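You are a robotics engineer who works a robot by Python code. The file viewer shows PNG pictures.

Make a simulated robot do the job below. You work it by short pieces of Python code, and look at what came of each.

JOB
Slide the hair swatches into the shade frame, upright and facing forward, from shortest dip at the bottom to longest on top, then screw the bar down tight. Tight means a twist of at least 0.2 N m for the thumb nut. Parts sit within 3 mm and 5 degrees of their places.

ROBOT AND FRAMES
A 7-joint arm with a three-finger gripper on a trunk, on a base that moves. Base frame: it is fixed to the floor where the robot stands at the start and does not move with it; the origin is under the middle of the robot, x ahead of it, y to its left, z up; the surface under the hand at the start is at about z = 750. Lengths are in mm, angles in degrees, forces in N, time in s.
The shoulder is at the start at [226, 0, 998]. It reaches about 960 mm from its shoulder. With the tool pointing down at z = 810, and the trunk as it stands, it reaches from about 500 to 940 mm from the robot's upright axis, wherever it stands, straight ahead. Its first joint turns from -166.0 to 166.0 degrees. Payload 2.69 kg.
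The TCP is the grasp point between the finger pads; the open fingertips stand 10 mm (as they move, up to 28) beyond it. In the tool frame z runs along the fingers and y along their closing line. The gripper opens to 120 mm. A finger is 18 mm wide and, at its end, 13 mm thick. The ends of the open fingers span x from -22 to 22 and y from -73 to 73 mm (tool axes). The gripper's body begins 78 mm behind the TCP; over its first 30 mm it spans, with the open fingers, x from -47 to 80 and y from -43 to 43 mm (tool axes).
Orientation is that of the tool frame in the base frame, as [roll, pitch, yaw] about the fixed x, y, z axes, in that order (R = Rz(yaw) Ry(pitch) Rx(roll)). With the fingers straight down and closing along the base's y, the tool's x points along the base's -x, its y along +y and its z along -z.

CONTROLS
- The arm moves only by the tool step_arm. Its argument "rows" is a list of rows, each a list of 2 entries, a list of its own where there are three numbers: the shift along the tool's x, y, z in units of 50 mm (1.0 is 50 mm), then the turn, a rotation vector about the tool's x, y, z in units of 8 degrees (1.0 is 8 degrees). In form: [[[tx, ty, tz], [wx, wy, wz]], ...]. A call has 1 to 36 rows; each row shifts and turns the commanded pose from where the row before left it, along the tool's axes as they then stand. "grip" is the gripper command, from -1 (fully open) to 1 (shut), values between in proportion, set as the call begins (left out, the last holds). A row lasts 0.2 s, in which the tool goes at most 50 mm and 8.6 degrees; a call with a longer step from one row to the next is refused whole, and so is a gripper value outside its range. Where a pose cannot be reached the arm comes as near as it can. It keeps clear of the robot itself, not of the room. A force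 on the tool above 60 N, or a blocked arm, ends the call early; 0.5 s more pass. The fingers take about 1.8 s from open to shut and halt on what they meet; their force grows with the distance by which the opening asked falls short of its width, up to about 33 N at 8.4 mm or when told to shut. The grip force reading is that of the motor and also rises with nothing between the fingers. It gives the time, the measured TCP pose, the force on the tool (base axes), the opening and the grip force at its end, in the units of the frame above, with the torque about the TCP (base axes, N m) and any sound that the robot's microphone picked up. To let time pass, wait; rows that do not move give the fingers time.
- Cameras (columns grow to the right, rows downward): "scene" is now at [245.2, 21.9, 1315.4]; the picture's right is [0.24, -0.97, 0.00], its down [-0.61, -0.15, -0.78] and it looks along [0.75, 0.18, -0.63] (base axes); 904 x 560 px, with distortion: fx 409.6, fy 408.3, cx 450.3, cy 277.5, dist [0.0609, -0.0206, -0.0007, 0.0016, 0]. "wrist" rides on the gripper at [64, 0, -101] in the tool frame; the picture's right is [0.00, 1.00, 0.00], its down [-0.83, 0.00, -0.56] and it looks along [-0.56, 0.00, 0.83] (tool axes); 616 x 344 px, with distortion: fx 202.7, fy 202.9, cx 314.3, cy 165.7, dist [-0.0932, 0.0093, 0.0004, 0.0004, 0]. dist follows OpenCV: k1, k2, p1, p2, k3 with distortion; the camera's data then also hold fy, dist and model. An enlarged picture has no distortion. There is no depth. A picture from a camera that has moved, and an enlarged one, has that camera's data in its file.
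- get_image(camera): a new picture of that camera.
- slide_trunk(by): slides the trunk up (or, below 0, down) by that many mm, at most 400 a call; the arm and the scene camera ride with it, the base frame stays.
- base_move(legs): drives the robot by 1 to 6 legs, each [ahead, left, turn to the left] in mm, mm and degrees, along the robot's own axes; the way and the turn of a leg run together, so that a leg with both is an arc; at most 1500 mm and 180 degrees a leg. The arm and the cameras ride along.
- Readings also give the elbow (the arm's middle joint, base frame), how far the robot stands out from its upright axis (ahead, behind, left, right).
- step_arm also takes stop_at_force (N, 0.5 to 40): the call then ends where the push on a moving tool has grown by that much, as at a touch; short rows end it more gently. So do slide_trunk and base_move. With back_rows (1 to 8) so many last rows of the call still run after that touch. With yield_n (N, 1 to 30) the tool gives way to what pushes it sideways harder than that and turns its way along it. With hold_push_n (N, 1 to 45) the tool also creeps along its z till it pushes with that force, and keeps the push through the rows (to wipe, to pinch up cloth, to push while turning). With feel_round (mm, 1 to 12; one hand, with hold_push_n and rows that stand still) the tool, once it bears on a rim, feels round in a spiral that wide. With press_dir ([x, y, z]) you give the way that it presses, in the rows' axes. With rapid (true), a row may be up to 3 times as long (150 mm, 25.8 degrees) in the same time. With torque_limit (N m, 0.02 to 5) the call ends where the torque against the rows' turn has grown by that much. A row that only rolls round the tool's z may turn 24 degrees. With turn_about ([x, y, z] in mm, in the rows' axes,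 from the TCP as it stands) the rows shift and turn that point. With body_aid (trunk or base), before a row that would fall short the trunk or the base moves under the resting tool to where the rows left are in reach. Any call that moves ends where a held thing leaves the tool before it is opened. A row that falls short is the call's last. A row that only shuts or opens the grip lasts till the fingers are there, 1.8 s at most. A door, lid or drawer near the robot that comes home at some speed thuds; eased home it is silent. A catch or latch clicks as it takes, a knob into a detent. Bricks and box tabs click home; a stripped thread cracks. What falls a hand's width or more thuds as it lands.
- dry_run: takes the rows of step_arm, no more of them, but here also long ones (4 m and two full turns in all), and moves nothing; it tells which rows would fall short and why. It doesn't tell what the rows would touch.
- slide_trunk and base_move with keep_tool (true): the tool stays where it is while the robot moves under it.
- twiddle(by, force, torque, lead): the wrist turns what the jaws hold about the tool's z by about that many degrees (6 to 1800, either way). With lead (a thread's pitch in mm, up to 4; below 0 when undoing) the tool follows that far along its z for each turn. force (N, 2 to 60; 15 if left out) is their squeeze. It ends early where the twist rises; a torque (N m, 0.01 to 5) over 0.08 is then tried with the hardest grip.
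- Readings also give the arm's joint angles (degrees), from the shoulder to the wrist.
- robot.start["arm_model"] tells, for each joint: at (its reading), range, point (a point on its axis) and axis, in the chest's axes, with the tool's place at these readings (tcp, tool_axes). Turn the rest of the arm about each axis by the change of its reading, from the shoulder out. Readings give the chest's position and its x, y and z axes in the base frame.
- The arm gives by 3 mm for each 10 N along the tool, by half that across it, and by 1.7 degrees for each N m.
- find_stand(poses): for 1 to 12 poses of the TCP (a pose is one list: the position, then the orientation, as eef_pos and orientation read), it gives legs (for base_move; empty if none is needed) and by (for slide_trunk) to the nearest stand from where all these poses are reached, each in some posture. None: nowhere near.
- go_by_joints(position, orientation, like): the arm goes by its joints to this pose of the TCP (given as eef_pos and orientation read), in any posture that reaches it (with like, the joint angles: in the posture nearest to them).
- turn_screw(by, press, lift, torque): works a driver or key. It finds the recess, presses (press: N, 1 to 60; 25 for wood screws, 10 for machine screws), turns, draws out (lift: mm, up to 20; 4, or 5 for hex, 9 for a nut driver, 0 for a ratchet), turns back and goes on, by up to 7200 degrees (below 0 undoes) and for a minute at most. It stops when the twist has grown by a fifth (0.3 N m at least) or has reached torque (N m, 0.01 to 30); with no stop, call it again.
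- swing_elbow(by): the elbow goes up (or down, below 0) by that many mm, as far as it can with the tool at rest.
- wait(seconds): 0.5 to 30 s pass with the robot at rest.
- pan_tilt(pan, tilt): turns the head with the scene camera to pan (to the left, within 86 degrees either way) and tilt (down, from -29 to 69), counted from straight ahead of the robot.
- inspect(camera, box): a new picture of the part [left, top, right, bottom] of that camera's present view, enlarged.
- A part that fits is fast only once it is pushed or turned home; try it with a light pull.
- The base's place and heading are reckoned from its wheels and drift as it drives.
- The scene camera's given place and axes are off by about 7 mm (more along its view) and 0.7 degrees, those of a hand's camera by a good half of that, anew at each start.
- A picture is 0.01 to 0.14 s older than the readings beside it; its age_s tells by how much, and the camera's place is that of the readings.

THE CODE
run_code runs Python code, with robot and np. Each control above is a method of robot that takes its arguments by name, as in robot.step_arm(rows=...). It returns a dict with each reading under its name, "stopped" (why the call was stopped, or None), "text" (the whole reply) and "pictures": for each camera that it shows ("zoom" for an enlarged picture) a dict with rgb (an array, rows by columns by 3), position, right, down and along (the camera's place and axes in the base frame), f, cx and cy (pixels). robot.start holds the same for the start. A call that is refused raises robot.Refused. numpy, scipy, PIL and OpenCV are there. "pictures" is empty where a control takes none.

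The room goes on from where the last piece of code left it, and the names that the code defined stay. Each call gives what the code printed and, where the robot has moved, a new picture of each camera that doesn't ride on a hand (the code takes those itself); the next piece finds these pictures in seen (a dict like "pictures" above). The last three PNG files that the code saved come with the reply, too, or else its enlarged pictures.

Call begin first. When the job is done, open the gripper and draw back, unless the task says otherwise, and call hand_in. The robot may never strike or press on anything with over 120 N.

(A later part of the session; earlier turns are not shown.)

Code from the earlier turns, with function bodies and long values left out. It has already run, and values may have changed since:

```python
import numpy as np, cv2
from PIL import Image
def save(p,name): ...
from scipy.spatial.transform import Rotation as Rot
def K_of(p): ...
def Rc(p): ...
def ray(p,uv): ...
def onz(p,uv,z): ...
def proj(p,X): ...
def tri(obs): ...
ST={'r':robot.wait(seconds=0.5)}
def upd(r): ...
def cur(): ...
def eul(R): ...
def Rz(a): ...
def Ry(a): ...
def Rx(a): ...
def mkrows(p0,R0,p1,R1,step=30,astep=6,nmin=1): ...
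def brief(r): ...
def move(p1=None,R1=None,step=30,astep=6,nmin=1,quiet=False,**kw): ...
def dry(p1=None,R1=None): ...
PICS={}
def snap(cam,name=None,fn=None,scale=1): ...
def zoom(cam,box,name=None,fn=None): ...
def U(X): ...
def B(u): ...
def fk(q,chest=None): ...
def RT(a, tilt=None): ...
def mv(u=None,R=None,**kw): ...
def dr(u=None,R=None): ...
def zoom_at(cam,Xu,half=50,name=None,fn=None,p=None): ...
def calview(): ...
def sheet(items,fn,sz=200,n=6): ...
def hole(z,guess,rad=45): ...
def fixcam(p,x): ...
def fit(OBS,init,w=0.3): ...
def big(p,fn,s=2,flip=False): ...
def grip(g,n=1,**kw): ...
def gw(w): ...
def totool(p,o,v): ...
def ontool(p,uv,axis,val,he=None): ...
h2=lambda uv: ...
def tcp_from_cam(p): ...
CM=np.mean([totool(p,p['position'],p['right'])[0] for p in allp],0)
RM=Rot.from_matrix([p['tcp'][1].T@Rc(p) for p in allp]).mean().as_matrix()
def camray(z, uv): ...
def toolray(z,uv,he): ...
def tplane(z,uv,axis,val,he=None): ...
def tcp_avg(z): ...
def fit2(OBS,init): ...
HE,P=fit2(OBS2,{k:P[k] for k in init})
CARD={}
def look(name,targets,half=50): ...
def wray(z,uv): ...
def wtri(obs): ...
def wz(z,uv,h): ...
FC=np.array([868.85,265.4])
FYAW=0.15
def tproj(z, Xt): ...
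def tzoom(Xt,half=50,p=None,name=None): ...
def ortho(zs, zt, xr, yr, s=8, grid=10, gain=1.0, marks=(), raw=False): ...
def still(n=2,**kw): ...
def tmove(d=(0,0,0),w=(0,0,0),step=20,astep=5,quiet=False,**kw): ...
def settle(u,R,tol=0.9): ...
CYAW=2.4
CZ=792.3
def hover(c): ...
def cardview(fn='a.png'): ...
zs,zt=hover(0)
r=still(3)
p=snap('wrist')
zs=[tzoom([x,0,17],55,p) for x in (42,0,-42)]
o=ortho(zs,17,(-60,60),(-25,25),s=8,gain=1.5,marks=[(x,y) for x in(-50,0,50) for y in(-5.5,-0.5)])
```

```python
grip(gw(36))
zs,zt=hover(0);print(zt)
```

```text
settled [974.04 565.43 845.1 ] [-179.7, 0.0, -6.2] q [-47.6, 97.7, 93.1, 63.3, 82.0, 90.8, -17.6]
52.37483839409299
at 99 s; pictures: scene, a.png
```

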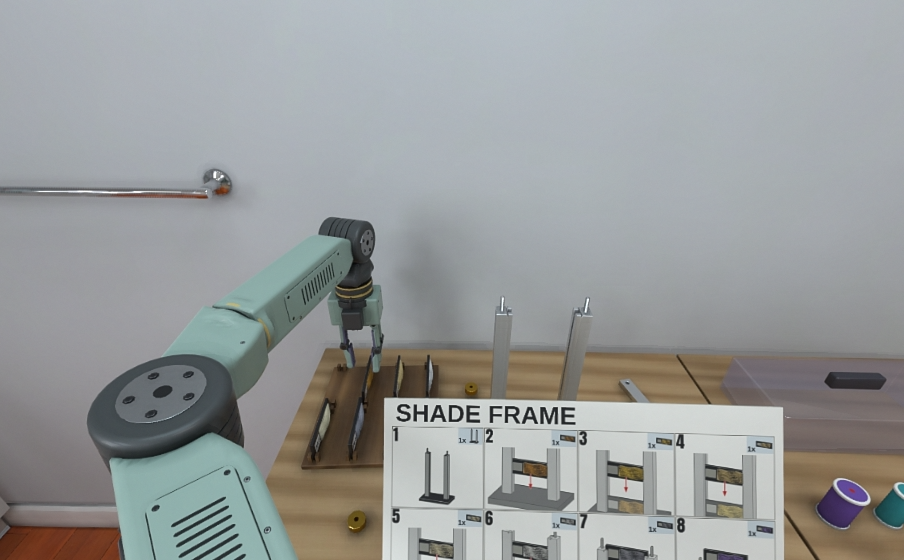

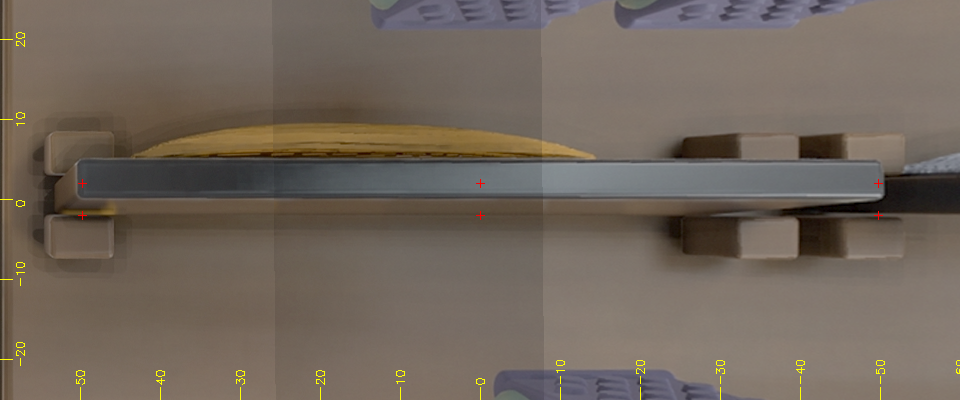

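```python
tmove([9,3.6,0],quiet=True,grip=gw(26))
tmove([0,0,50],stop_at_force=5)
r=grip(gw(13));brief(r)
r=grip(gw(8));brief(r)
r=grip(1);r=still(3);brief(r)
def heldview(zt,fn='a.png',xc=-9):
    p=snap('wrist');p['Rb']=Rc(p)
    zs=[tzoom([x+xc,0,zt],70,p) for x in (45,10,-40)]
    o=ortho([p]+zs,zt,(-70,55),(-25,25),s=8,gain=1.5,marks=[(x+xc,y) for x in(-50,0,50) for y in(-5.5,-0.5)])
    Image.fromarray(np.rot90(o)).save(fn);return p,zs
heldview(1.5)
zoom('scene',[320,330,420,420],None,'b.png')
```

```text
t 102.7 pos [1057.9, 400.7, 794.8] ori [-179.8, 0.1, -6.2] F [0.4, -0.1, 0.4] M [0.0, -0.02, -0.01] w 26.1 ff 0.1 stop None
    ["joints allow a turn about the tool's z of: [190.0, -150.0]"]
    U [982.19 561.26 794.8 ]
t 103.3 pos [1057.8, 400.8, 794.8] ori [-179.8, 0.0, -6.1] F [-0.1, -0.2, -0.3] M [0.01, -0.01, -0.01] w 12.7 ff 0.7 stop None
    ['mean force: [0.24, -0.03, 0.39]', "joints allow a turn about the tool's z of: [190.0, -150.0]"]
t 103.9 pos [1057.8, 401.1, 794.8] ori [-179.5, 0.0, -6.2] F [-0.3, 0.4, -0.4] M [0.02, 0.03, -0.05] w 11.4 ff 8.7 stop None
    ['mean force: [0.02, 0.21, 0.22]', "joints allow a turn about the tool's z of: [190.0, -150.0]"]
t 105.2 pos [1057.8, 401.0, 794.8] ori [-179.5, 0.0, -6.2] F [-0.4, 0.9, 0.1] M [-0.01, 0.01, -0.02] w 11.4 ff 28.5 stop None
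    ['mean force: [-0.16, 0.12, 0.19]', "joints allow a turn about the tool's z of: [190.0, -150.0]"]
at 105 s; pictures: scene, a.png, b.png
```

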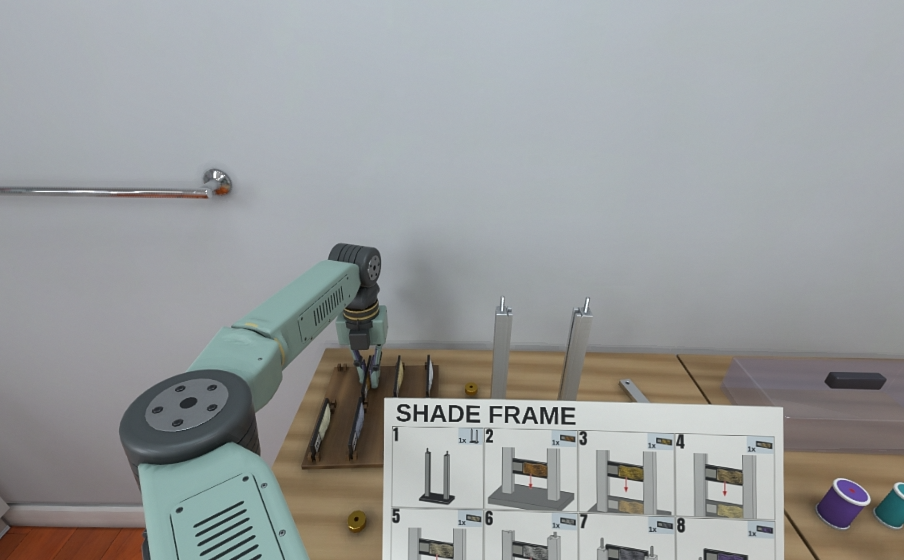

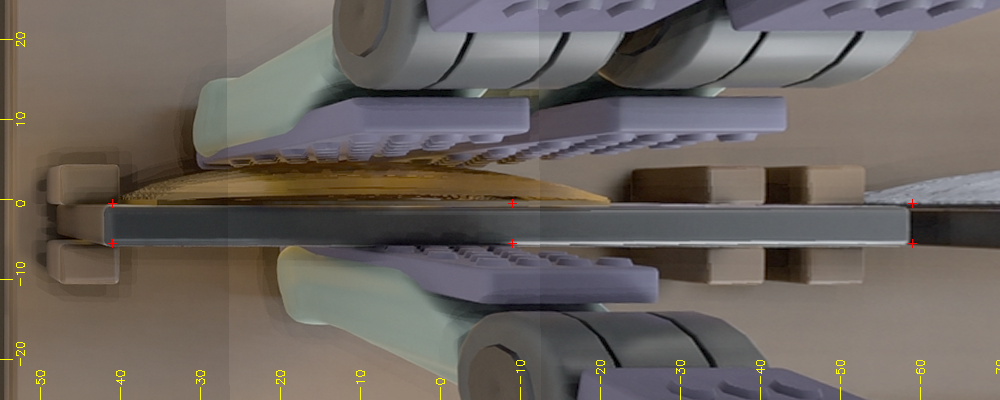

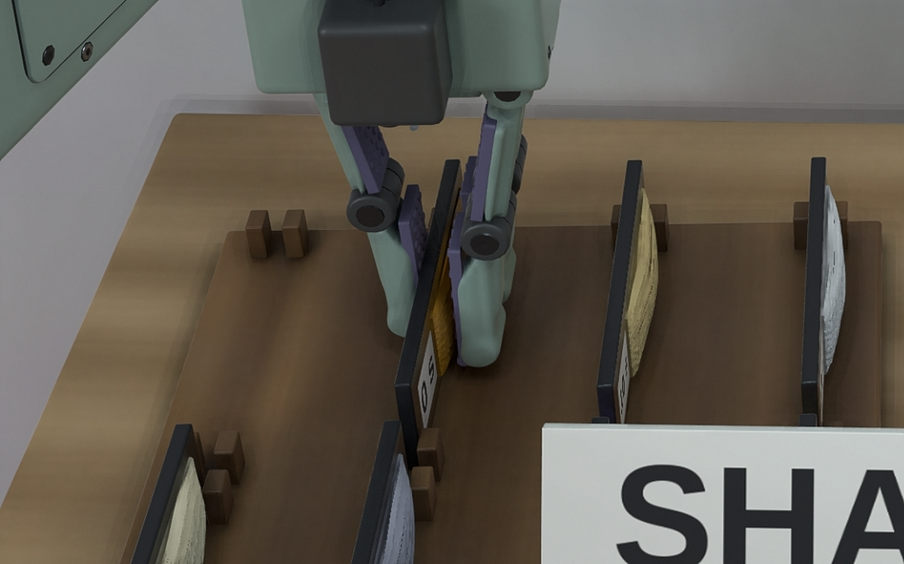

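```python
r=tmove([0,0,-8],step=4,stop_at_force=8)
heldview(1.5,'c.png')
if r['grip_width']>9:
    r=tmove([0,0,-40],step=5,stop_at_force=8)
r=still(4);brief(r)
heldview(1.5)
zoom('scene',[310,310,420,410],None,'b.png')
```

```text
t 106.0 pos [1059.2, 400.7, 803.3] ori [-179.5, 0.0, -6.2] F [0.4, -0.6, -0.6] M [0.01, 0.02, 0.0] w 11.4 ff 28.6 stop None
    ["joints allow a turn about the tool's z of: [190.0, -150.0]"]
    U [983.48 561.46 803.3 ]
t 108.0 pos [1059.5, 401.9, 842.1] ori [-179.5, 0.0, -6.2] F [0.2, 0.0, -0.1] M [-0.04, 0.0, -0.01] w 11.4 ff 28.8 stop None
    ["joints allow a turn about the tool's z of: [180.0, -160.0]"]
    U [983.58 562.69 842.1 ]
t 108.9 pos [1059.6, 401.8, 841.8] ori [-179.5, 0.0, -6.2] F [0.1, 0.3, -0.7] M [0.01, 0.03, 0.0] w 11.4 ff 28.5 stop None
    ['mean force: [-0.12, 0.4, -0.06]', "joints allow a turn about the tool's z of: [180.0, -160.0]"]
at 109 s; pictures: scene, c.png, a.png, b.png
```

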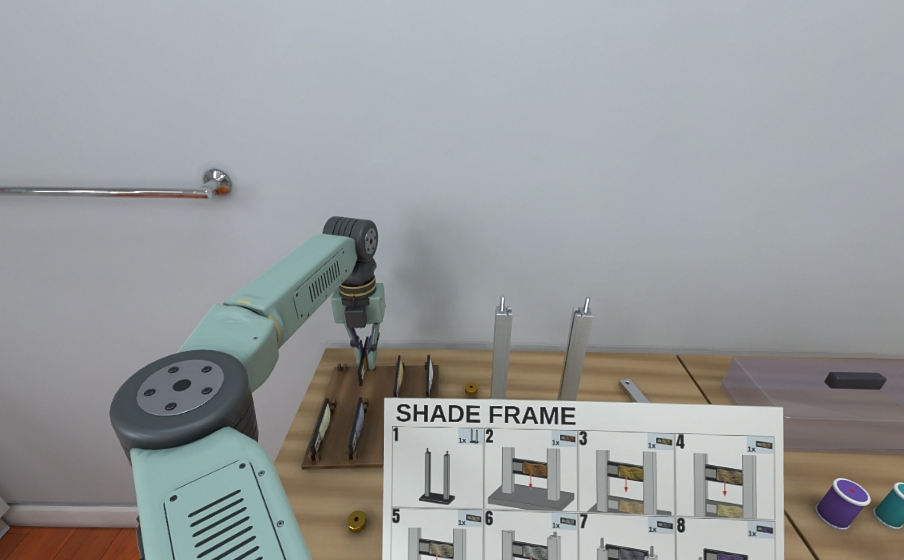

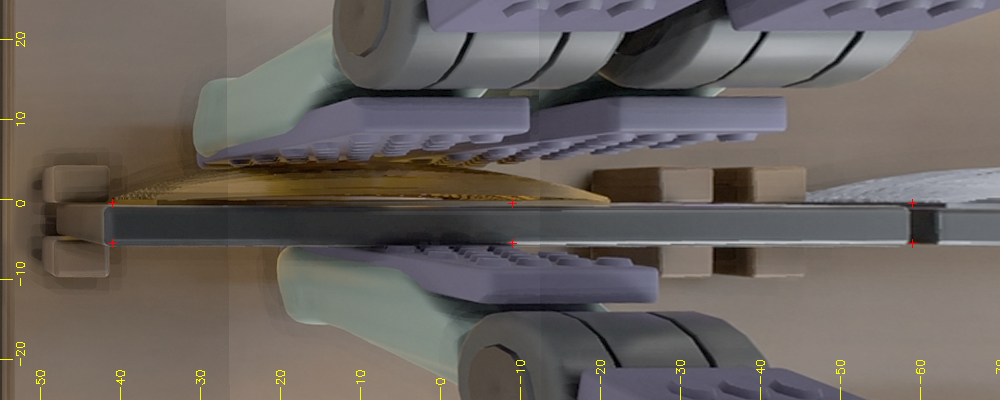

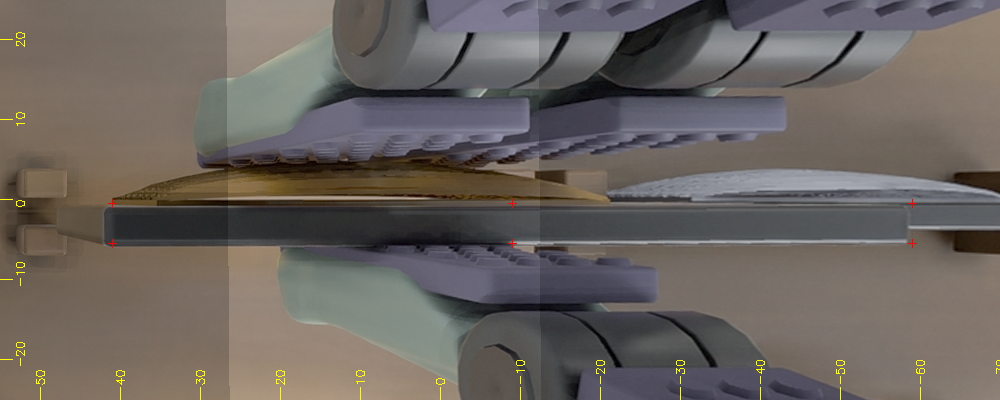

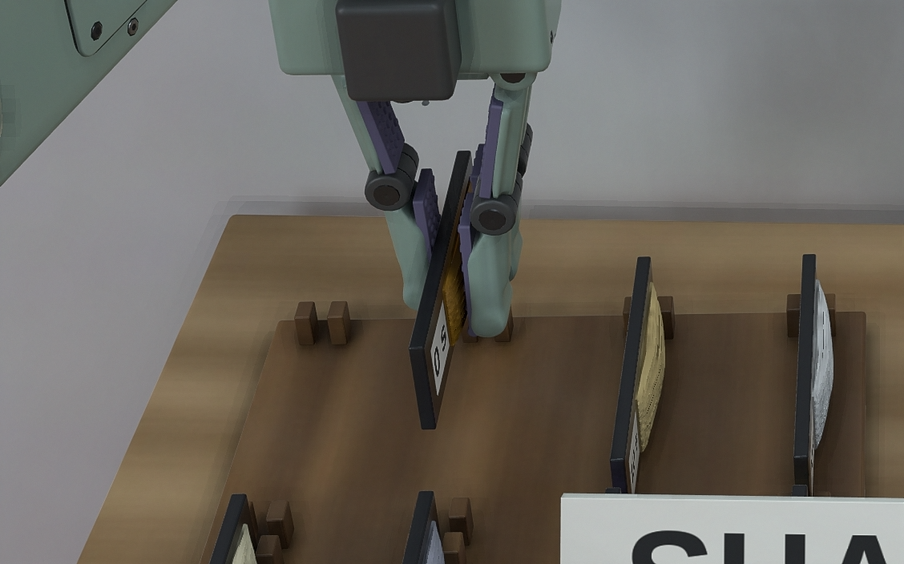

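```python
RF=RT(-90+FYAW)
def toframe(xc,yc,zb,zh=1025):
    p0=U(cur()[0])
    mv([p0[0],p0[1],920],quiet=True)
    mv([920,max(p0[1],480),1100],RT(-45),quiet=True)
    tgt=np.r_[FC,0]-U(RF@np.array([xc,yc,0]))
    mv([tgt[0],tgt[1],1100],RF,quiet=True)
    settle([tgt[0],tgt[1],1095],RF)
    mv([tgt[0],tgt[1],zh+zb],RF,step=10,stop_at_force=4,quiet=True)
    settle([tgt[0],tgt[1],zh+zb],RF)
    brief(ST['r'])
def frameview(xc,yc,fn='a.png'):
    p=snap('wrist');p['Rb']=Rc(p);zt=tcp_avg(p)[0][2]-1017
    zs=[tzoom([x+xc,0,zt],55,p) for x in (55,-55)]
    mk=[(x+xc,y+yc) for x in(-67,-44.6,44.6,67) for y in(-11.1,11.1)]+[(x+xc,y+yc) for x in(-44.6,44.6) for y in(-4.8,4.8)]
    a=ortho([p]+zs,zt,(xc+35,xc+75),(-22,18),s=14,grid=5,gain=1.2,marks=mk)
    b=ortho([p]+zs,zt,(xc-75,xc-35),(-22,18),s=14,grid=5,gain=1.2,marks=mk)
    Image.fromarray(np.hstack([a,b])).save(fn);print('zt',zt);return p,zs
XC,YC,ZB=-8.2,-3.2,37.5
toframe(XC,YC,ZB)
frameview(XC,YC)
zoom('scene',[470,240,630,340],None,'b.png')
```

```text
settled [ 866.64  256.53 1095.1 ] [179.9, 0.1, -98.9] q [-29.2, 116.6, 74.1, 76.4, 66.2, 110.0, 35.3]
settled [ 865.63  257.18 1062.1 ] [179.9, 0.1, -98.8] q [-30.9, 114.0, 75.3, 80.9, 67.5, 107.1, 34.0]
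t 121.7 pos [895.2, 118.6, 1062.1] ori [179.9, 0.1, -98.8] F [0.6, 0.5, 0.1] M [0.01, 0.01, 0.0] w 11.4 ff 28.7 stop None
    ['mean force: [-0.04, -0.09, -0.08]', "joints allow a turn about the tool's z of: [140.0, -210.0]"]
zt 44.831583902425336
at 122 s; pictures: scene, a.png, b.png
```

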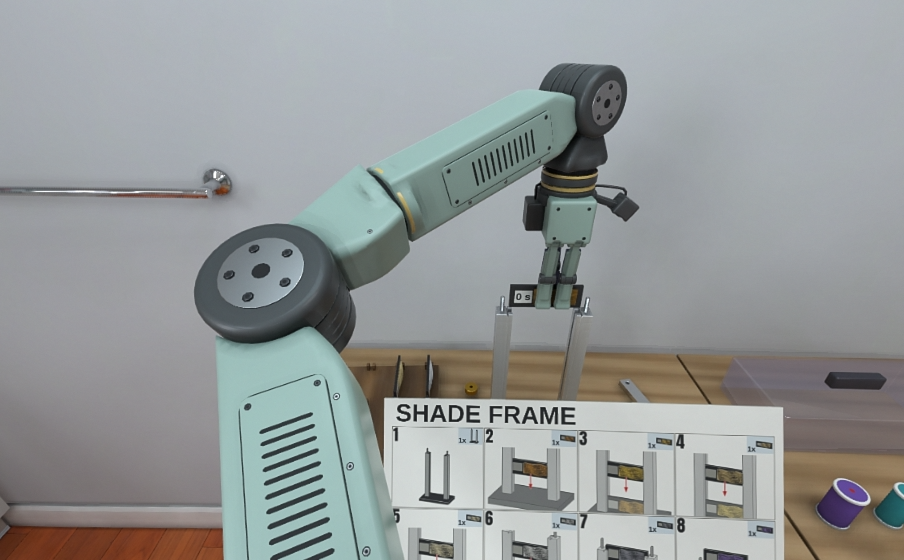

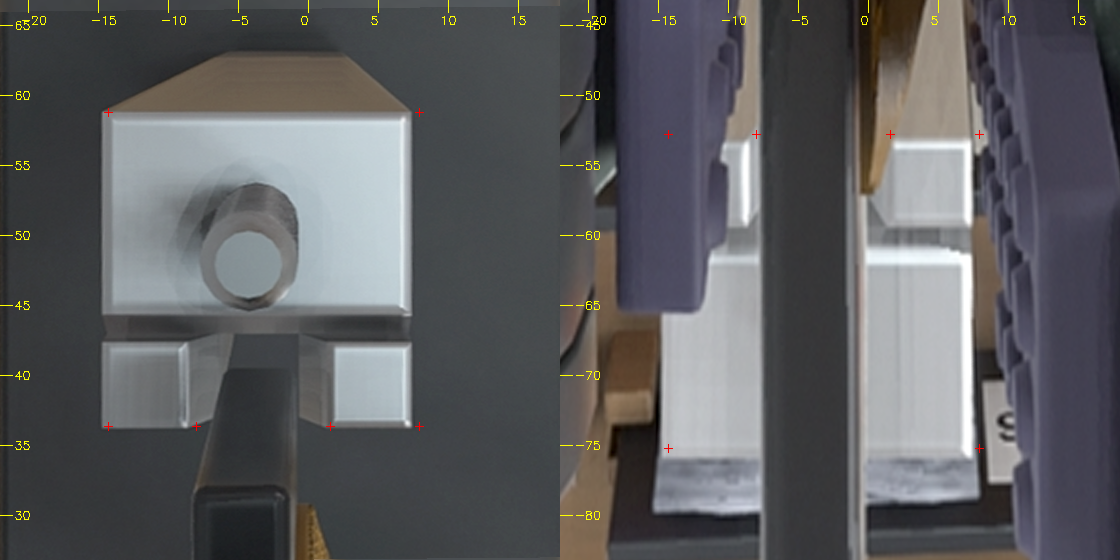

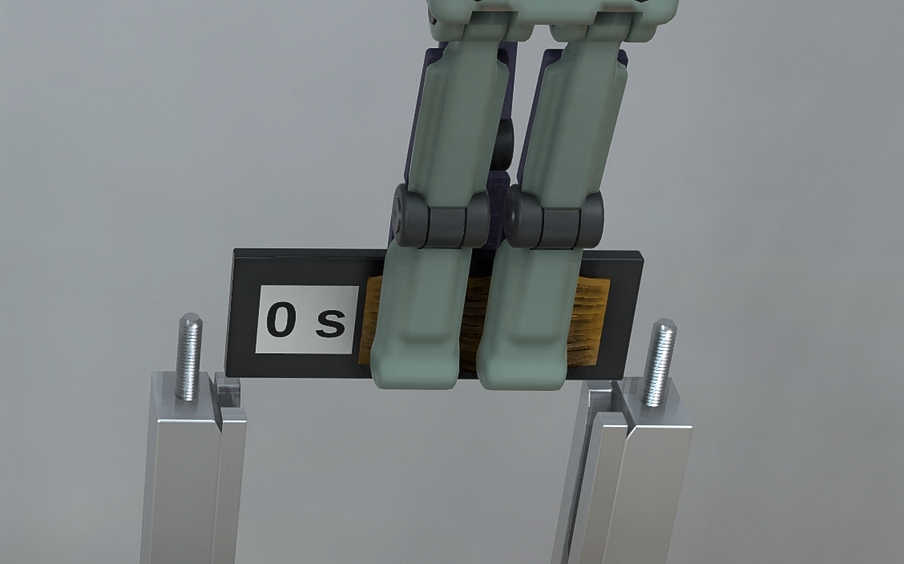

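```python
tmove([0,-0.5,0],quiet=True)
r=tmove([0,0,25],step=3,stop_at_force=3)
r=still(4);brief(r)
if not r['stopped'] and U(r['eef_pos'])[2]<1040:
    r=tmove([0,0,62],step=5,stop_at_force=3)
    r=still(4);brief(r)
zoom('scene',[460,250,660,380],'zs_in','b.png')
p=snap('wrist');big(p,'a.png')
```

```text
t 124.1 pos [896.3, 118.6, 1045.0] ori [179.9, 0.0, -98.9] F [0.9, -1.0, -0.2] M [-0.01, -0.03, -0.09] w 11.4 ff 28.6 stop stopped in row 8: the force on the tool changed by as much as was asked; the commanded pose now lies on the row's line, as far along as the tool got
    ["joints allow a turn about the tool's z of: [140.0, -210.0]", "stopped in row 8: the force on the tool changed by as much as was asked; the commanded pose now lies on the row's line, as far along as the tool got"]
    U [ 866.71  257.35 1045.  ]
t 125.0 pos [896.0, 118.1, 1044.8] ori [-179.9, 0.0, -99.1] F [2.2, 0.7, 0.2] M [-0.02, -0.06, -0.12] w 11.4 ff 29.1 stop None
    ['mean force: [2.13, 0.11, -0.17]', "joints allow a turn about the tool's z of: [140.0, -210.0]"]
at 125 s; pictures: scene, b.png, a.png
```

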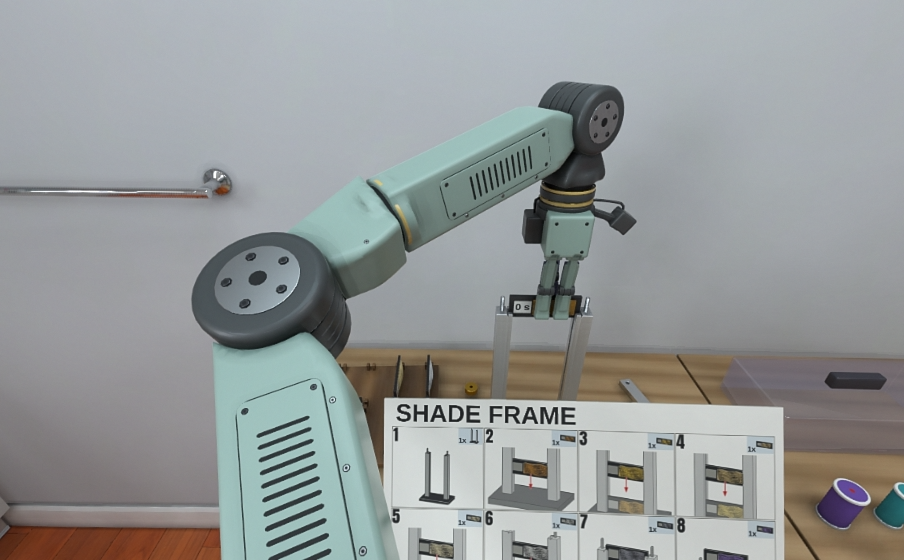

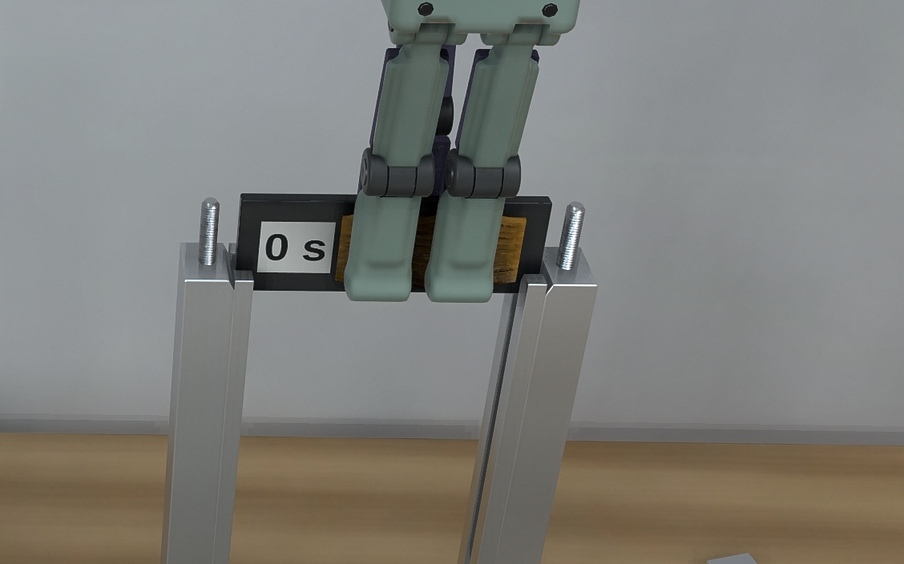

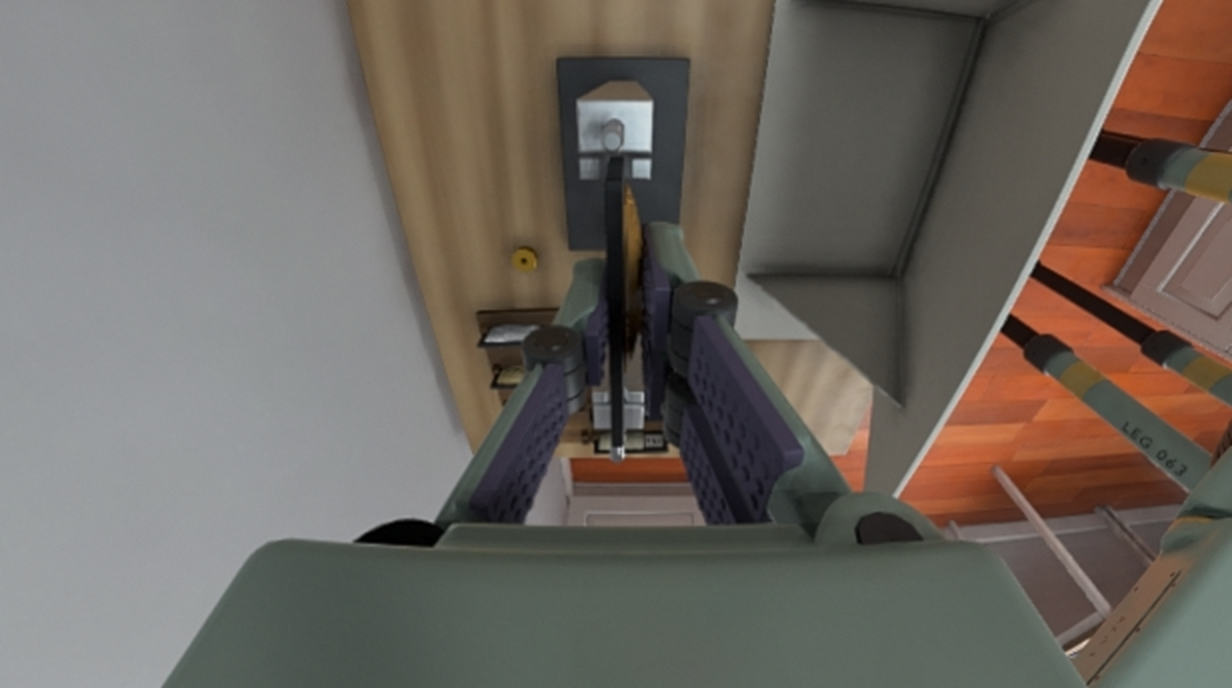

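```python
def wrench(n=4):
    r=still(n);R=cur()[1]
    F=np.array(r.get('mean force',r['contact_force']),float);M=np.array(r['moment'],float)
    return F@R,M@R
def relax(maxit=4,verbose=True):
    for i in range(maxit):
        F,M=wrench()
        if verbose:print('   z %.1f F'%cur()[0][2],F,'M',M)
        d=np.array([F[0],F[1],0])*0.22*(np.abs(F)>0.6);w=np.array([M[0],M[1],M[2]])*1.7*(np.abs(M)>0.06)
        if not d.any() and not w.any():break
        tmove(np.clip(d,-0.8,0.8),np.clip(w,-0.4,0.4),quiet=True)
    return F,M
def slide_down(zgoal,chunk=12,maxit=20):
    for i in range(maxit):
        F,M=relax()
        dz=cur()[0][2]-zgoal
        if dz<1.2:return 'goal'
        if F[2]<-2.0:return 'bottom'
        r=tmove([0,0,min(chunk,dz)],step=3,stop_at_force=3,quiet=True)
        if r['stopped']:print('   stop',r['stopped'][:60],r['contact_force'],r['grip_width'])
        if r['grip_width']<8:return 'lost'
    return 'iter'
print(slide_down(985))
brief(ST['r'])
zoom('scene',[460,230,660,380],'zs_in','b.png')
p=snap('wrist');big(p,'a.png')
```

```text
z 1044.8 F [-0.72 -2.63  0.17] M [ 0.05 -0.04  0.17]
   z 1043.7 F [-0.18 -1.13  0.04] M [0.04 0.01 0.09]
   z 1043.9 F [ 0.09 -0.57  0.4 ] M [-0.   -0.03 -0.03]
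   z 1032.6 F [ 0.08 -0.29  0.39] M [-0.01  0.    0.02]
   z 1019.3 F [-0.05 -0.24  0.17] M [-0.02 -0.02  0.05]
   z 1007.5 F [-0.08  0.11  0.19] M [0.   0.01 0.01]
   stop stopped in row 4: the force on the tool changed by as much a [-2.7, 0.8, 1.0] 11.4
   z 995.5 F [ 0.28  3.08 -0.06] M [0.01 0.03 0.07]
   z 998.3 F [0.05 0.41 0.09] M [-0.01  0.    0.04]
   stop stopped in row 4: the force on the tool changed by as much a [1.1, 0.0, -0.5] 11.4
   z 987.7 F [-0.04 -0.79  0.58] M [0.02 0.05 0.01]
   z 987.7 F [-0.08 -0.73 -0.02] M [0.01 0.02 0.03]
   z 987.3 F [-1.24 -0.28 -0.08] M [ 0.02 -0.05  0.05]
   z 986.5 F [-0.06 -0.18  0.11] M [ 0.01 -0.01 -0.03]
   z 986.0 F [-0.27  0.07  0.18] M [ 0.01 -0.03 -0.  ]
goal
t 147.2 pos [897.6, 119.3, 986.0] ori [179.9, -0.1, -99.0] F [-0.8, 0.3, -0.9] M [0.03, -0.01, 0.0] w 11.4 ff 28.7 stop None
    ['mean force: [-0.03, 0.28, -0.18]', "joints allow a turn about the tool's z of: [140.0, -210.0]"]
at 147 s; pictures: scene, b.png, a.png
```

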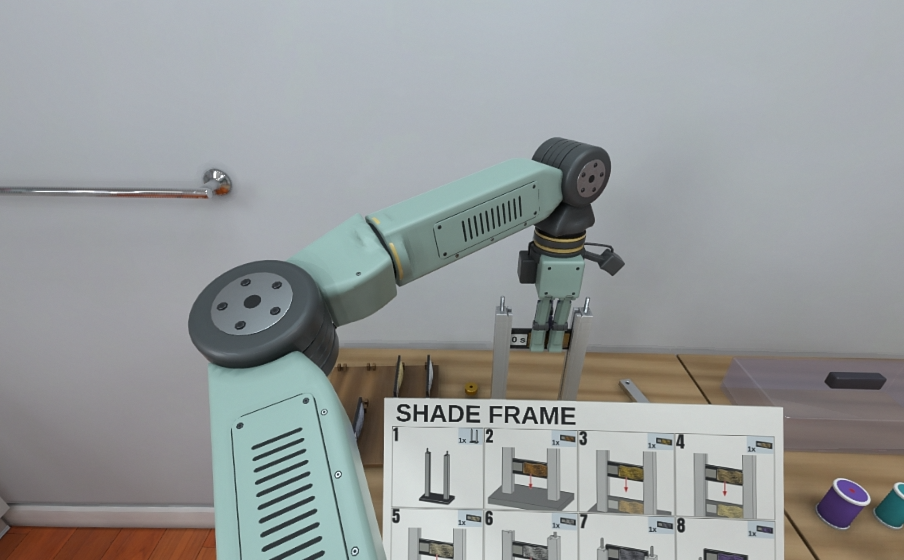

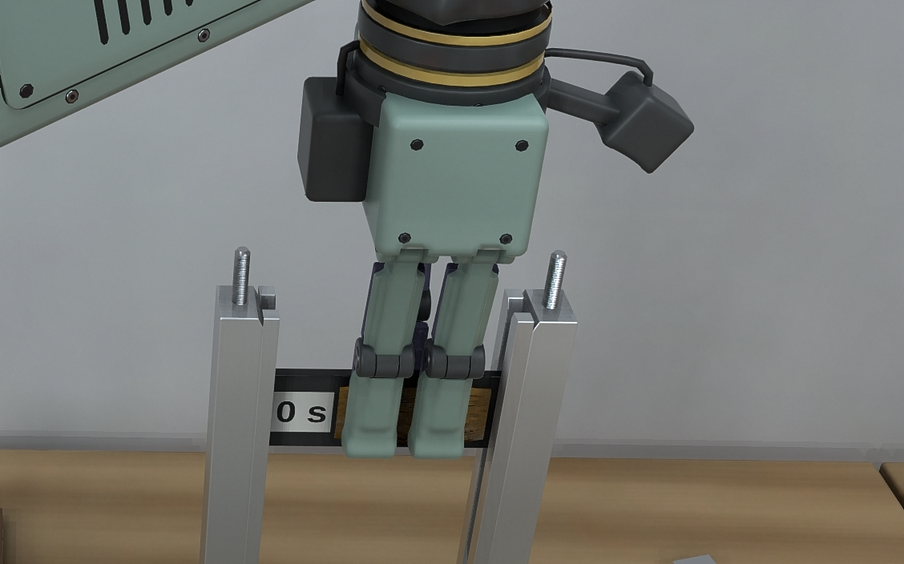

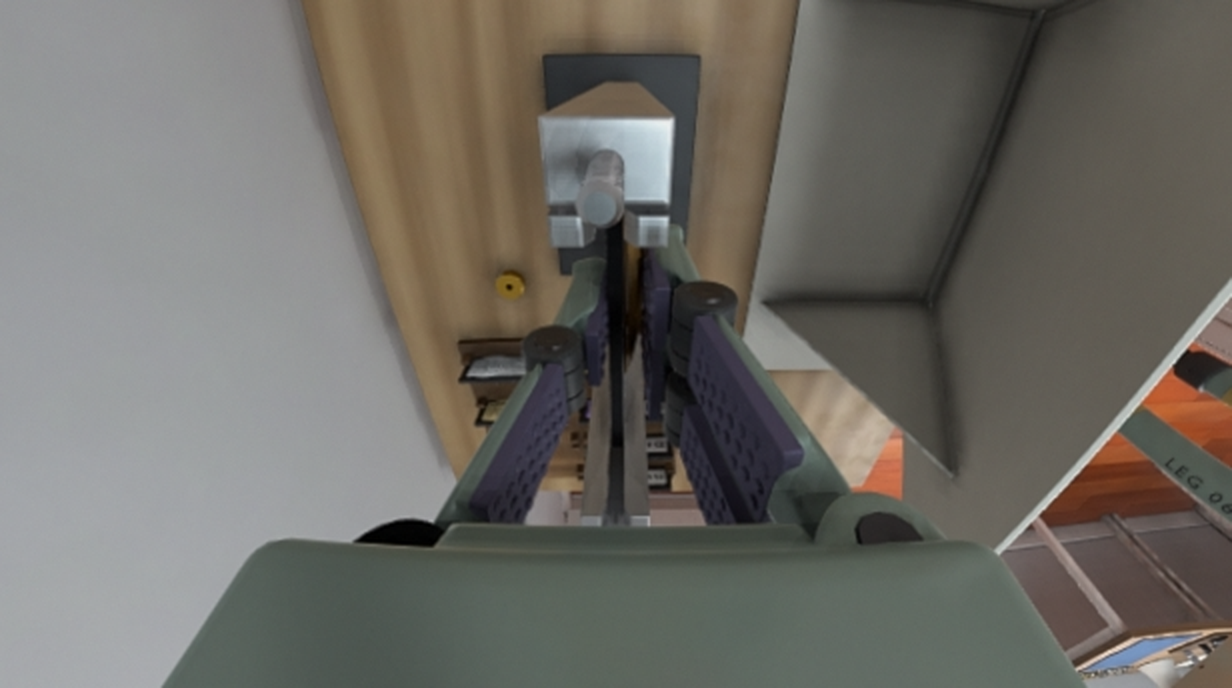

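```python
z=PICS['zs_in']
def onu(p,uv,u):
    o,v=ray(p,uv);o=U(o);v=U(v);return o+v*(u-o[0])/v[0]
sR=onu(z,(560,253),869);sL=onu(z,(242,249),869);print(sR,sL)
off=(sR+sL)/2-np.array([869,265.3,1041.2]);print('off',off)
t=U(cur()[0])
for n,uv,u in [('cam low',(649,173),853),('cam inner',(601,141),853),('cam outer',(694,128),853),('bracket',(598,122),862),('bracket0',(548,106),862),('box low out',(306,200),850),('box low out top',(300,160),850),('body R low',(526,252),826),('body L low',(378,252),826),('collar L',(357,75),866),('collar R',(548,80),866),('collar low',(460,105),835)]:
    X=onu(z,uv,u)-off; print(n,'tool x %.1f  z %.1f'%(t[1]-X[1],t[2]-X[2]))
print(ST['r']['elbow'],U(ST['r']['elbow']))
```

```text
[ 869.    193.47 1043.85] [ 869.    312.55 1044.67]
off [  0.   -12.29   3.06]
cam low tool x 71.9  z -98.6
cam inner tool x 52.9  z -111.3
cam outer tool x 83.9  z -116.6
bracket tool x 54.0  z -114.0
bracket0 tool x 35.5  z -120.2
box low out tool x -47.9  z -88.5
box low out top tool x -51.4  z -104.7
body R low tool x 24.4  z -82.6
body L low tool x -26.0  z -82.2
collar L tool x -31.5  z -129.9
collar R tool x 35.2  z -128.4
collar low tool x -3.0  z -134.3
[731.1, 430.6, 1141.7] [ 654.74  539.67 1141.7 ]
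at 147 s; pictures: none, as the robot has not moved
```

```python
print(slide_down(942))
brief(ST['r']);print(U(ST['r']['elbow']))
zoom('scene',[460,260,660,400],'zs_in','b.png')
p=snap('wrist');big(p,'a.png')
```

```text
z 986.0 F [ 0.08 -0.25  0.18] M [0.   0.01 0.01]
   stop stopped in row 4: the force on the tool changed by as much a [1.1, -0.9, -0.6] 11.4
   z 975.9 F [ 0.16 -0.93  0.77] M [0.05 0.02 0.03]
   z 976.0 F [-0.07 -0.7   0.37] M [0.01 0.01 0.05]
   z 976.0 F [-0.12 -0.88  0.16] M [0.03 0.01 0.07]
   z 976.0 F [-0.13 -1.04  0.04] M [0.02 0.05 0.05]
   stop stopped in row 3: the force on the tool changed by as much a [-1.1, -0.7, 0.5] 11.4
   z 972.8 F [0.1  0.54 0.13] M [-0.01  0.01 -0.01]
   z 958.7 F [0.14 0.37 0.23] M [ 0.01 -0.02 -0.05]
   stop stopped in row 4: the force on the tool changed by as much a [-1.6, 0.9, -0.3] 11.4
   z 952.4 F [-0.53  2.07  0.62] M [-0.02 -0.03 -0.13]
   z 952.4 F [0.04 0.6  0.33] M [-0.   -0.    0.02]
   z 952.3 F [-0.05  0.21  0.09] M [0.   0.02 0.  ]
   z 943.0 F [-0.03  0.06  0.17] M [ 0.01 -0.    0.01]
goal
t 165.6 pos [896.0, 119.8, 943.0] ori [179.9, -0.1, -99.4] F [0.2, 0.1, 0.5] M [0.0, -0.01, -0.01] w 11.4 ff 28.9 stop None
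    ['mean force: [-0.05, 0.04, -0.17]', "joints allow a turn about the tool's z of: [140.0, -210.0]"]
[ 657.    549.04 1124.9 ]
at 166 s; pictures: scene, b.png, a.png
```

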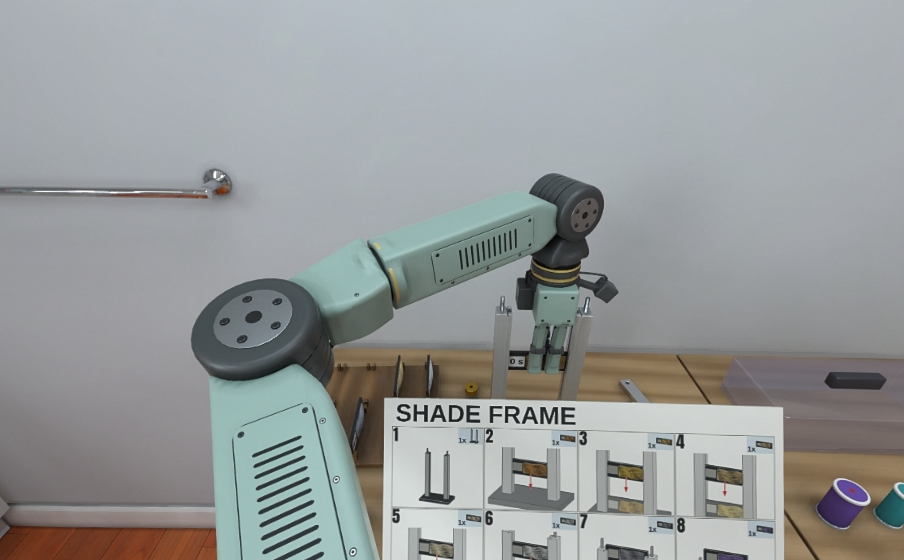

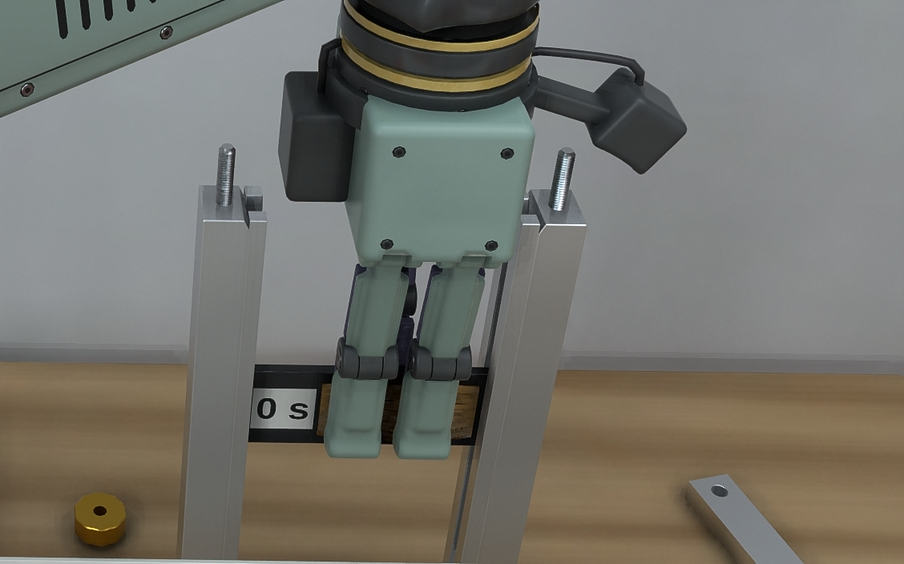

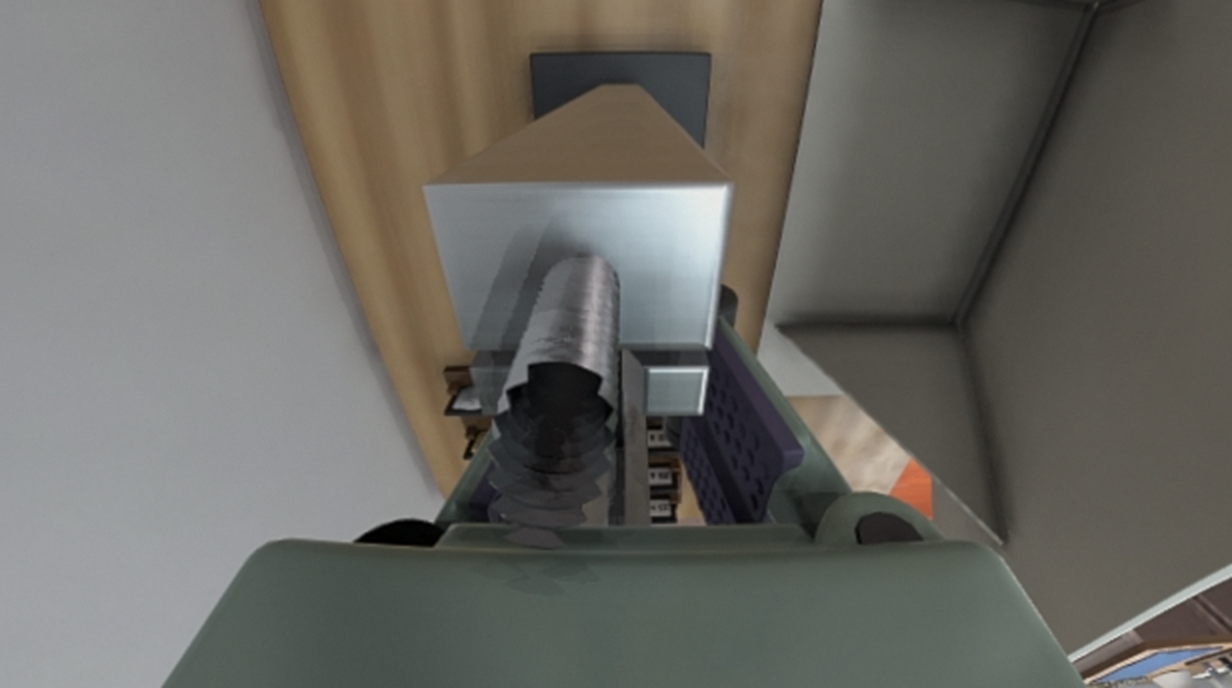

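```python
r=grip(gw(20));brief(r)
r=still(4);brief(r)
zoom('scene',[460,260,660,400],None,'b.png')
r=tmove([0,0,-100],step=12,stop_at_force=4)
r=tmove([0,0,-55],step=20)
def stackview(fn='a.png'):
    mv([800,265,1098],RF,quiet=True,grip=gw(36))
    p,zs=look('stack',[[869,265,830]],75)
    big(zs[0],fn);return p,zs[0]
p,z=stackview();big(p,'c.png')
```

```text
t 166.2 pos [896.0, 119.8, 943.0] ori [179.8, -0.1, -99.4] F [-0.1, -0.2, 1.0] M [0.01, -0.03, -0.02] w 19.9 ff 0.1 stop None
    ['mean force: [0.12, 0.3, 0.23]', "joints allow a turn about the tool's z of: [140.0, -210.0]", 'heard: thud']
t 167.1 pos [896.0, 119.8, 943.0] ori [179.8, -0.1, -99.4] F [-0.6, -0.1, 0.5] M [0.0, -0.01, 0.02] w 19.9 ff 0.0 stop None
    ['mean force: [0.03, 0.11, -0.1]', "joints allow a turn about the tool's z of: [140.0, -210.0]"]
t 171.4 pos [896.4, 119.0, 1042.5] ori [179.9, 0.0, -99.2] F [0.3, -0.1, 0.3] M [-0.03, -0.02, 0.0] w 19.9 ff 0.1 stop None
    ["joints allow a turn about the tool's z of: [140.0, -210.0]"]
    U [ 866.75  257.76 1042.5 ]
t 172.6 pos [897.5, 119.2, 1097.1] ori [180.0, -0.1, -99.4] F [0.7, 0.3, -0.8] M [0.02, 0.05, -0.03] w 19.9 ff 0.0 stop None
    ["joints allow a turn about the tool's z of: [130.0, -210.0]"]
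    U [ 867.8   258.13 1097.1 ]
at 174 s; pictures: scene, b.png, a.png, c.png
```

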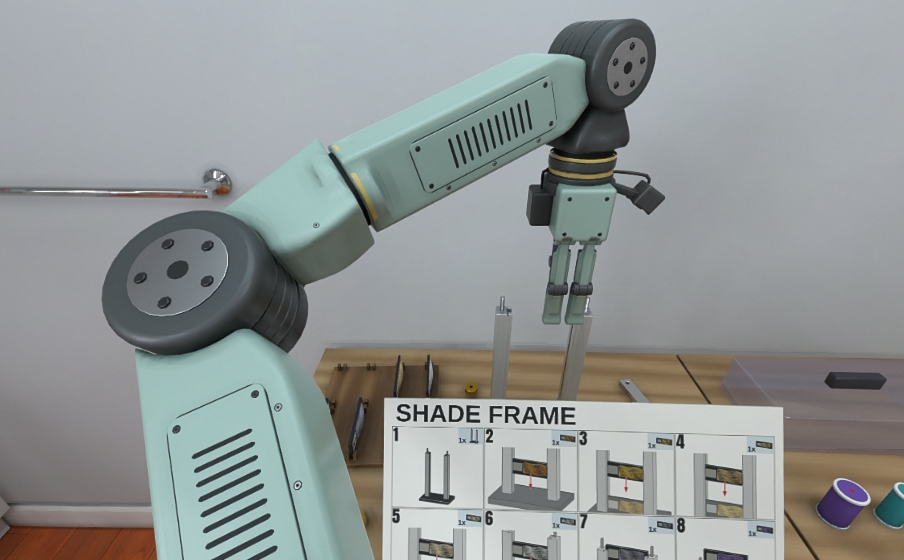

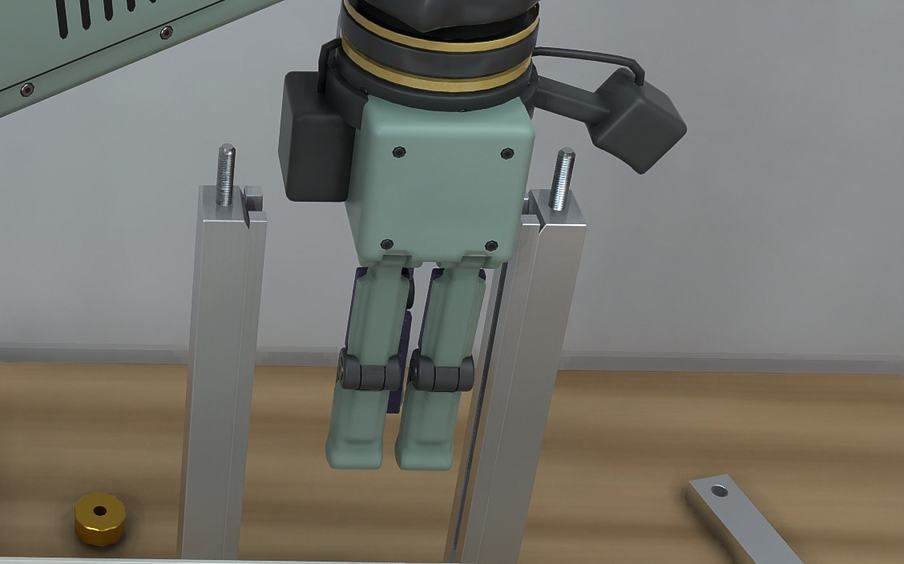

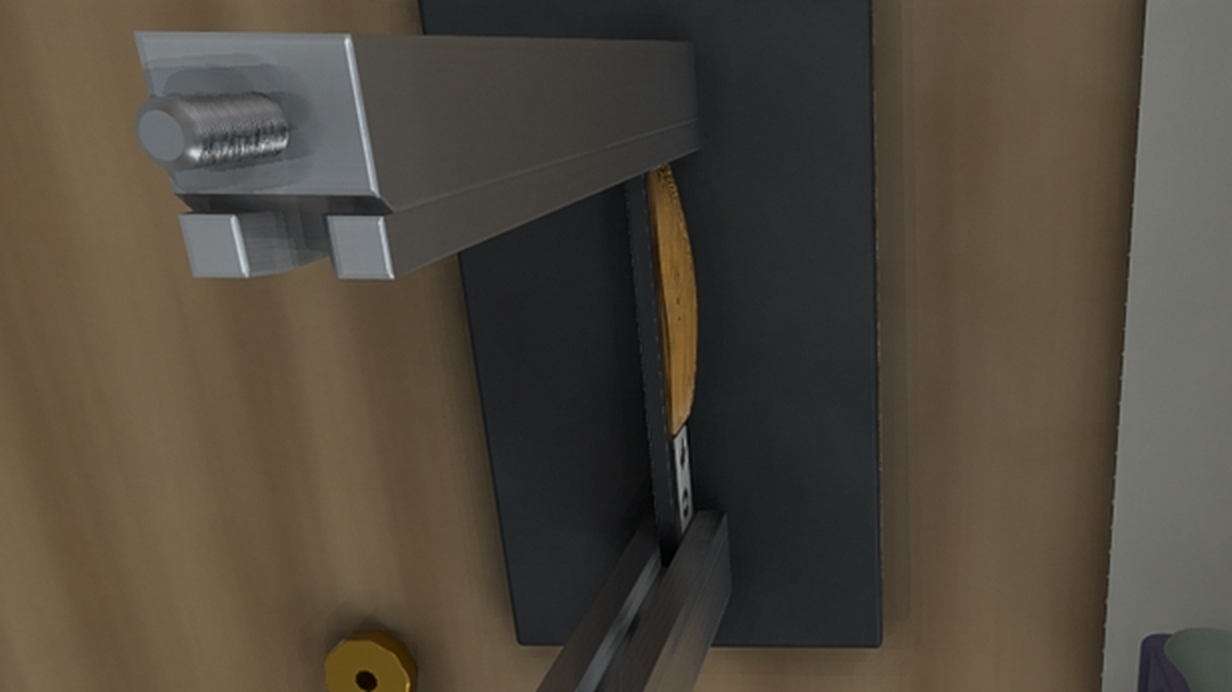

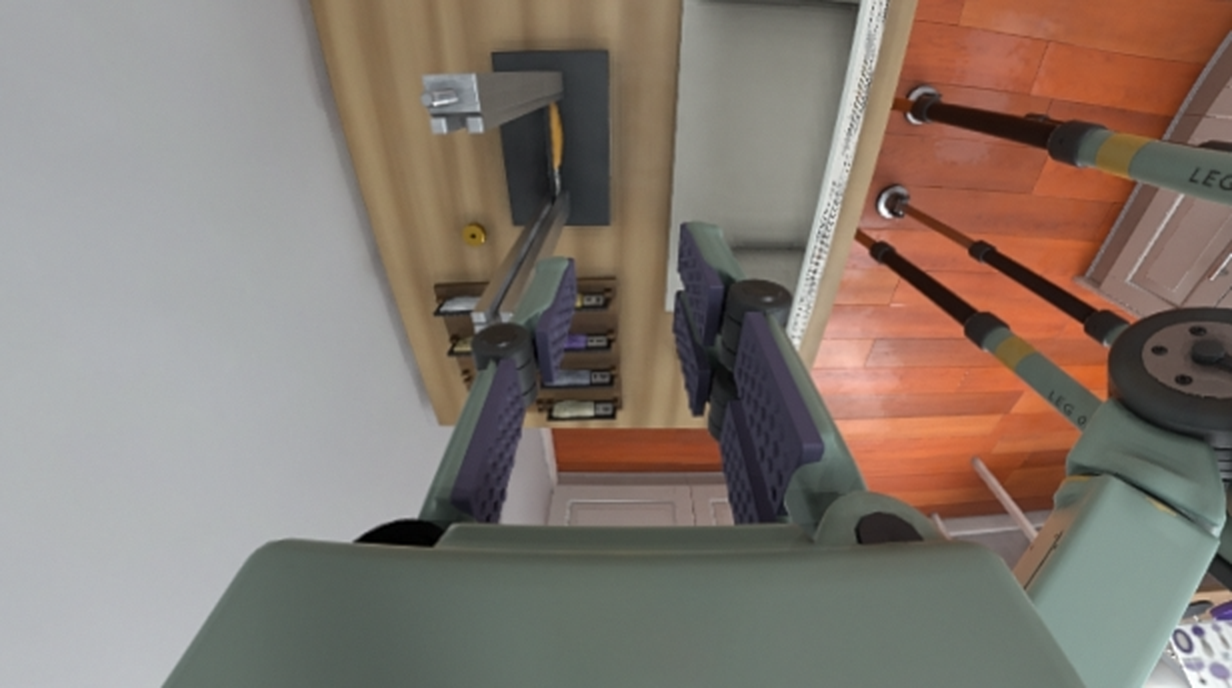

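```python
def segd(a,b,c,d,n=40):
    s=np.linspace(0,1,n)[:,None];P1=a+(b-a)*s;P2=c+(d-c)*s
    return np.min(np.linalg.norm(P1[:,None]-P2[None],axis=2))
OBST={'sheet top':([705,37,1015],[705,457,1015]),'sheet left':([705,457,1015],[555,457,755]),'sheet right':([705,37,1015],[555,37,755]),'postL':([869,322,760],[869,324,1042]),'postR':([869,209,760],[869,206,1042])}
def clear(q=None,verbose=True):
    q=ST['r']['joint angles'] if q is None else q
    p,R,pts,ax=fk(q);pts=U(pts);p=U(p)
    L={'upper':(pts[1],pts[3]),'fore':(pts[3],pts[5]),'hand':(pts[5],p+(pts[5]-p)*0.35)}
    out={(l,o):segd(*L[l],*np.array(OBST[o],float)) for l in L for o in OBST}
    s=sorted(out.items(),key=lambda kv:kv[1])[:4]
    if verbose:print('   axis distances',[(k,round(v)) for k,v in s],'elbow',pts[3])
    return out
def hover(c):
    X=CARD[c]
    p0=U(cur()[0])
    if p0[2]<1085 and p0[1]<420: mv([p0[0],p0[1],1095],quiet=True)
    if p0[1]<420: mv([max(X[0],900),500,1095],RT(-40),quiet=True,grip=gw(36))
    mv([X[0],max(X[1],470),980],RT(CYAW),quiet=True,grip=gw(36));clear()
    if X[0]<900 and X[1]<520:
        r=upd(robot.swing_elbow(by=60));clear()
    mv([X[0],X[1],900],RT(CYAW),quiet=True,step=20,stop_at_force=8);c=clear()
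    if min(v for k,v in c.items() if k[0]!='hand')<95: print('too near');return None,None
    mv([X[0],X[1],845],RT(CYAW),quiet=True,step=20,stop_at_force=8)
    settle([X[0],X[1],845],RT(CYAW));clear()
    return cardview()
zs,zt=hover(5);print(zt)
```

```text
axis distances [(('hand', 'postL'), 147), (('hand', 'sheet top'), 168), (('hand', 'sheet left'), 168), (('fore', 'sheet top'), 201)] elbow [ 552.83  645.25 1168.07]
   axis distances [(('hand', 'postL'), 147), (('hand', 'sheet top'), 168), (('hand', 'sheet left'), 168), (('fore', 'sheet top'), 216)] elbow [ 537.63  621.39 1220.14]
   axis distances [(('hand', 'postL'), 115), (('fore', 'sheet top'), 142), (('fore', 'sheet left'), 142), (('fore', 'postL'), 147)] elbow [ 571.53  647.73 1132.06]
settled [865.99 440.9  846.  ] [179.9, 0.0, -6.5] q [-56.2, 103.7, 93.4, 99.3, 76.9, 84.4, -44.0]
   axis distances [(('fore', 'sheet top'), 113), (('fore', 'sheet left'), 113), (('hand', 'postL'), 119), (('fore', 'postL'), 125)] elbow [ 574.32  654.31 1107.06]
53.575463621009135
at 188 s; pictures: scene, a.png
```

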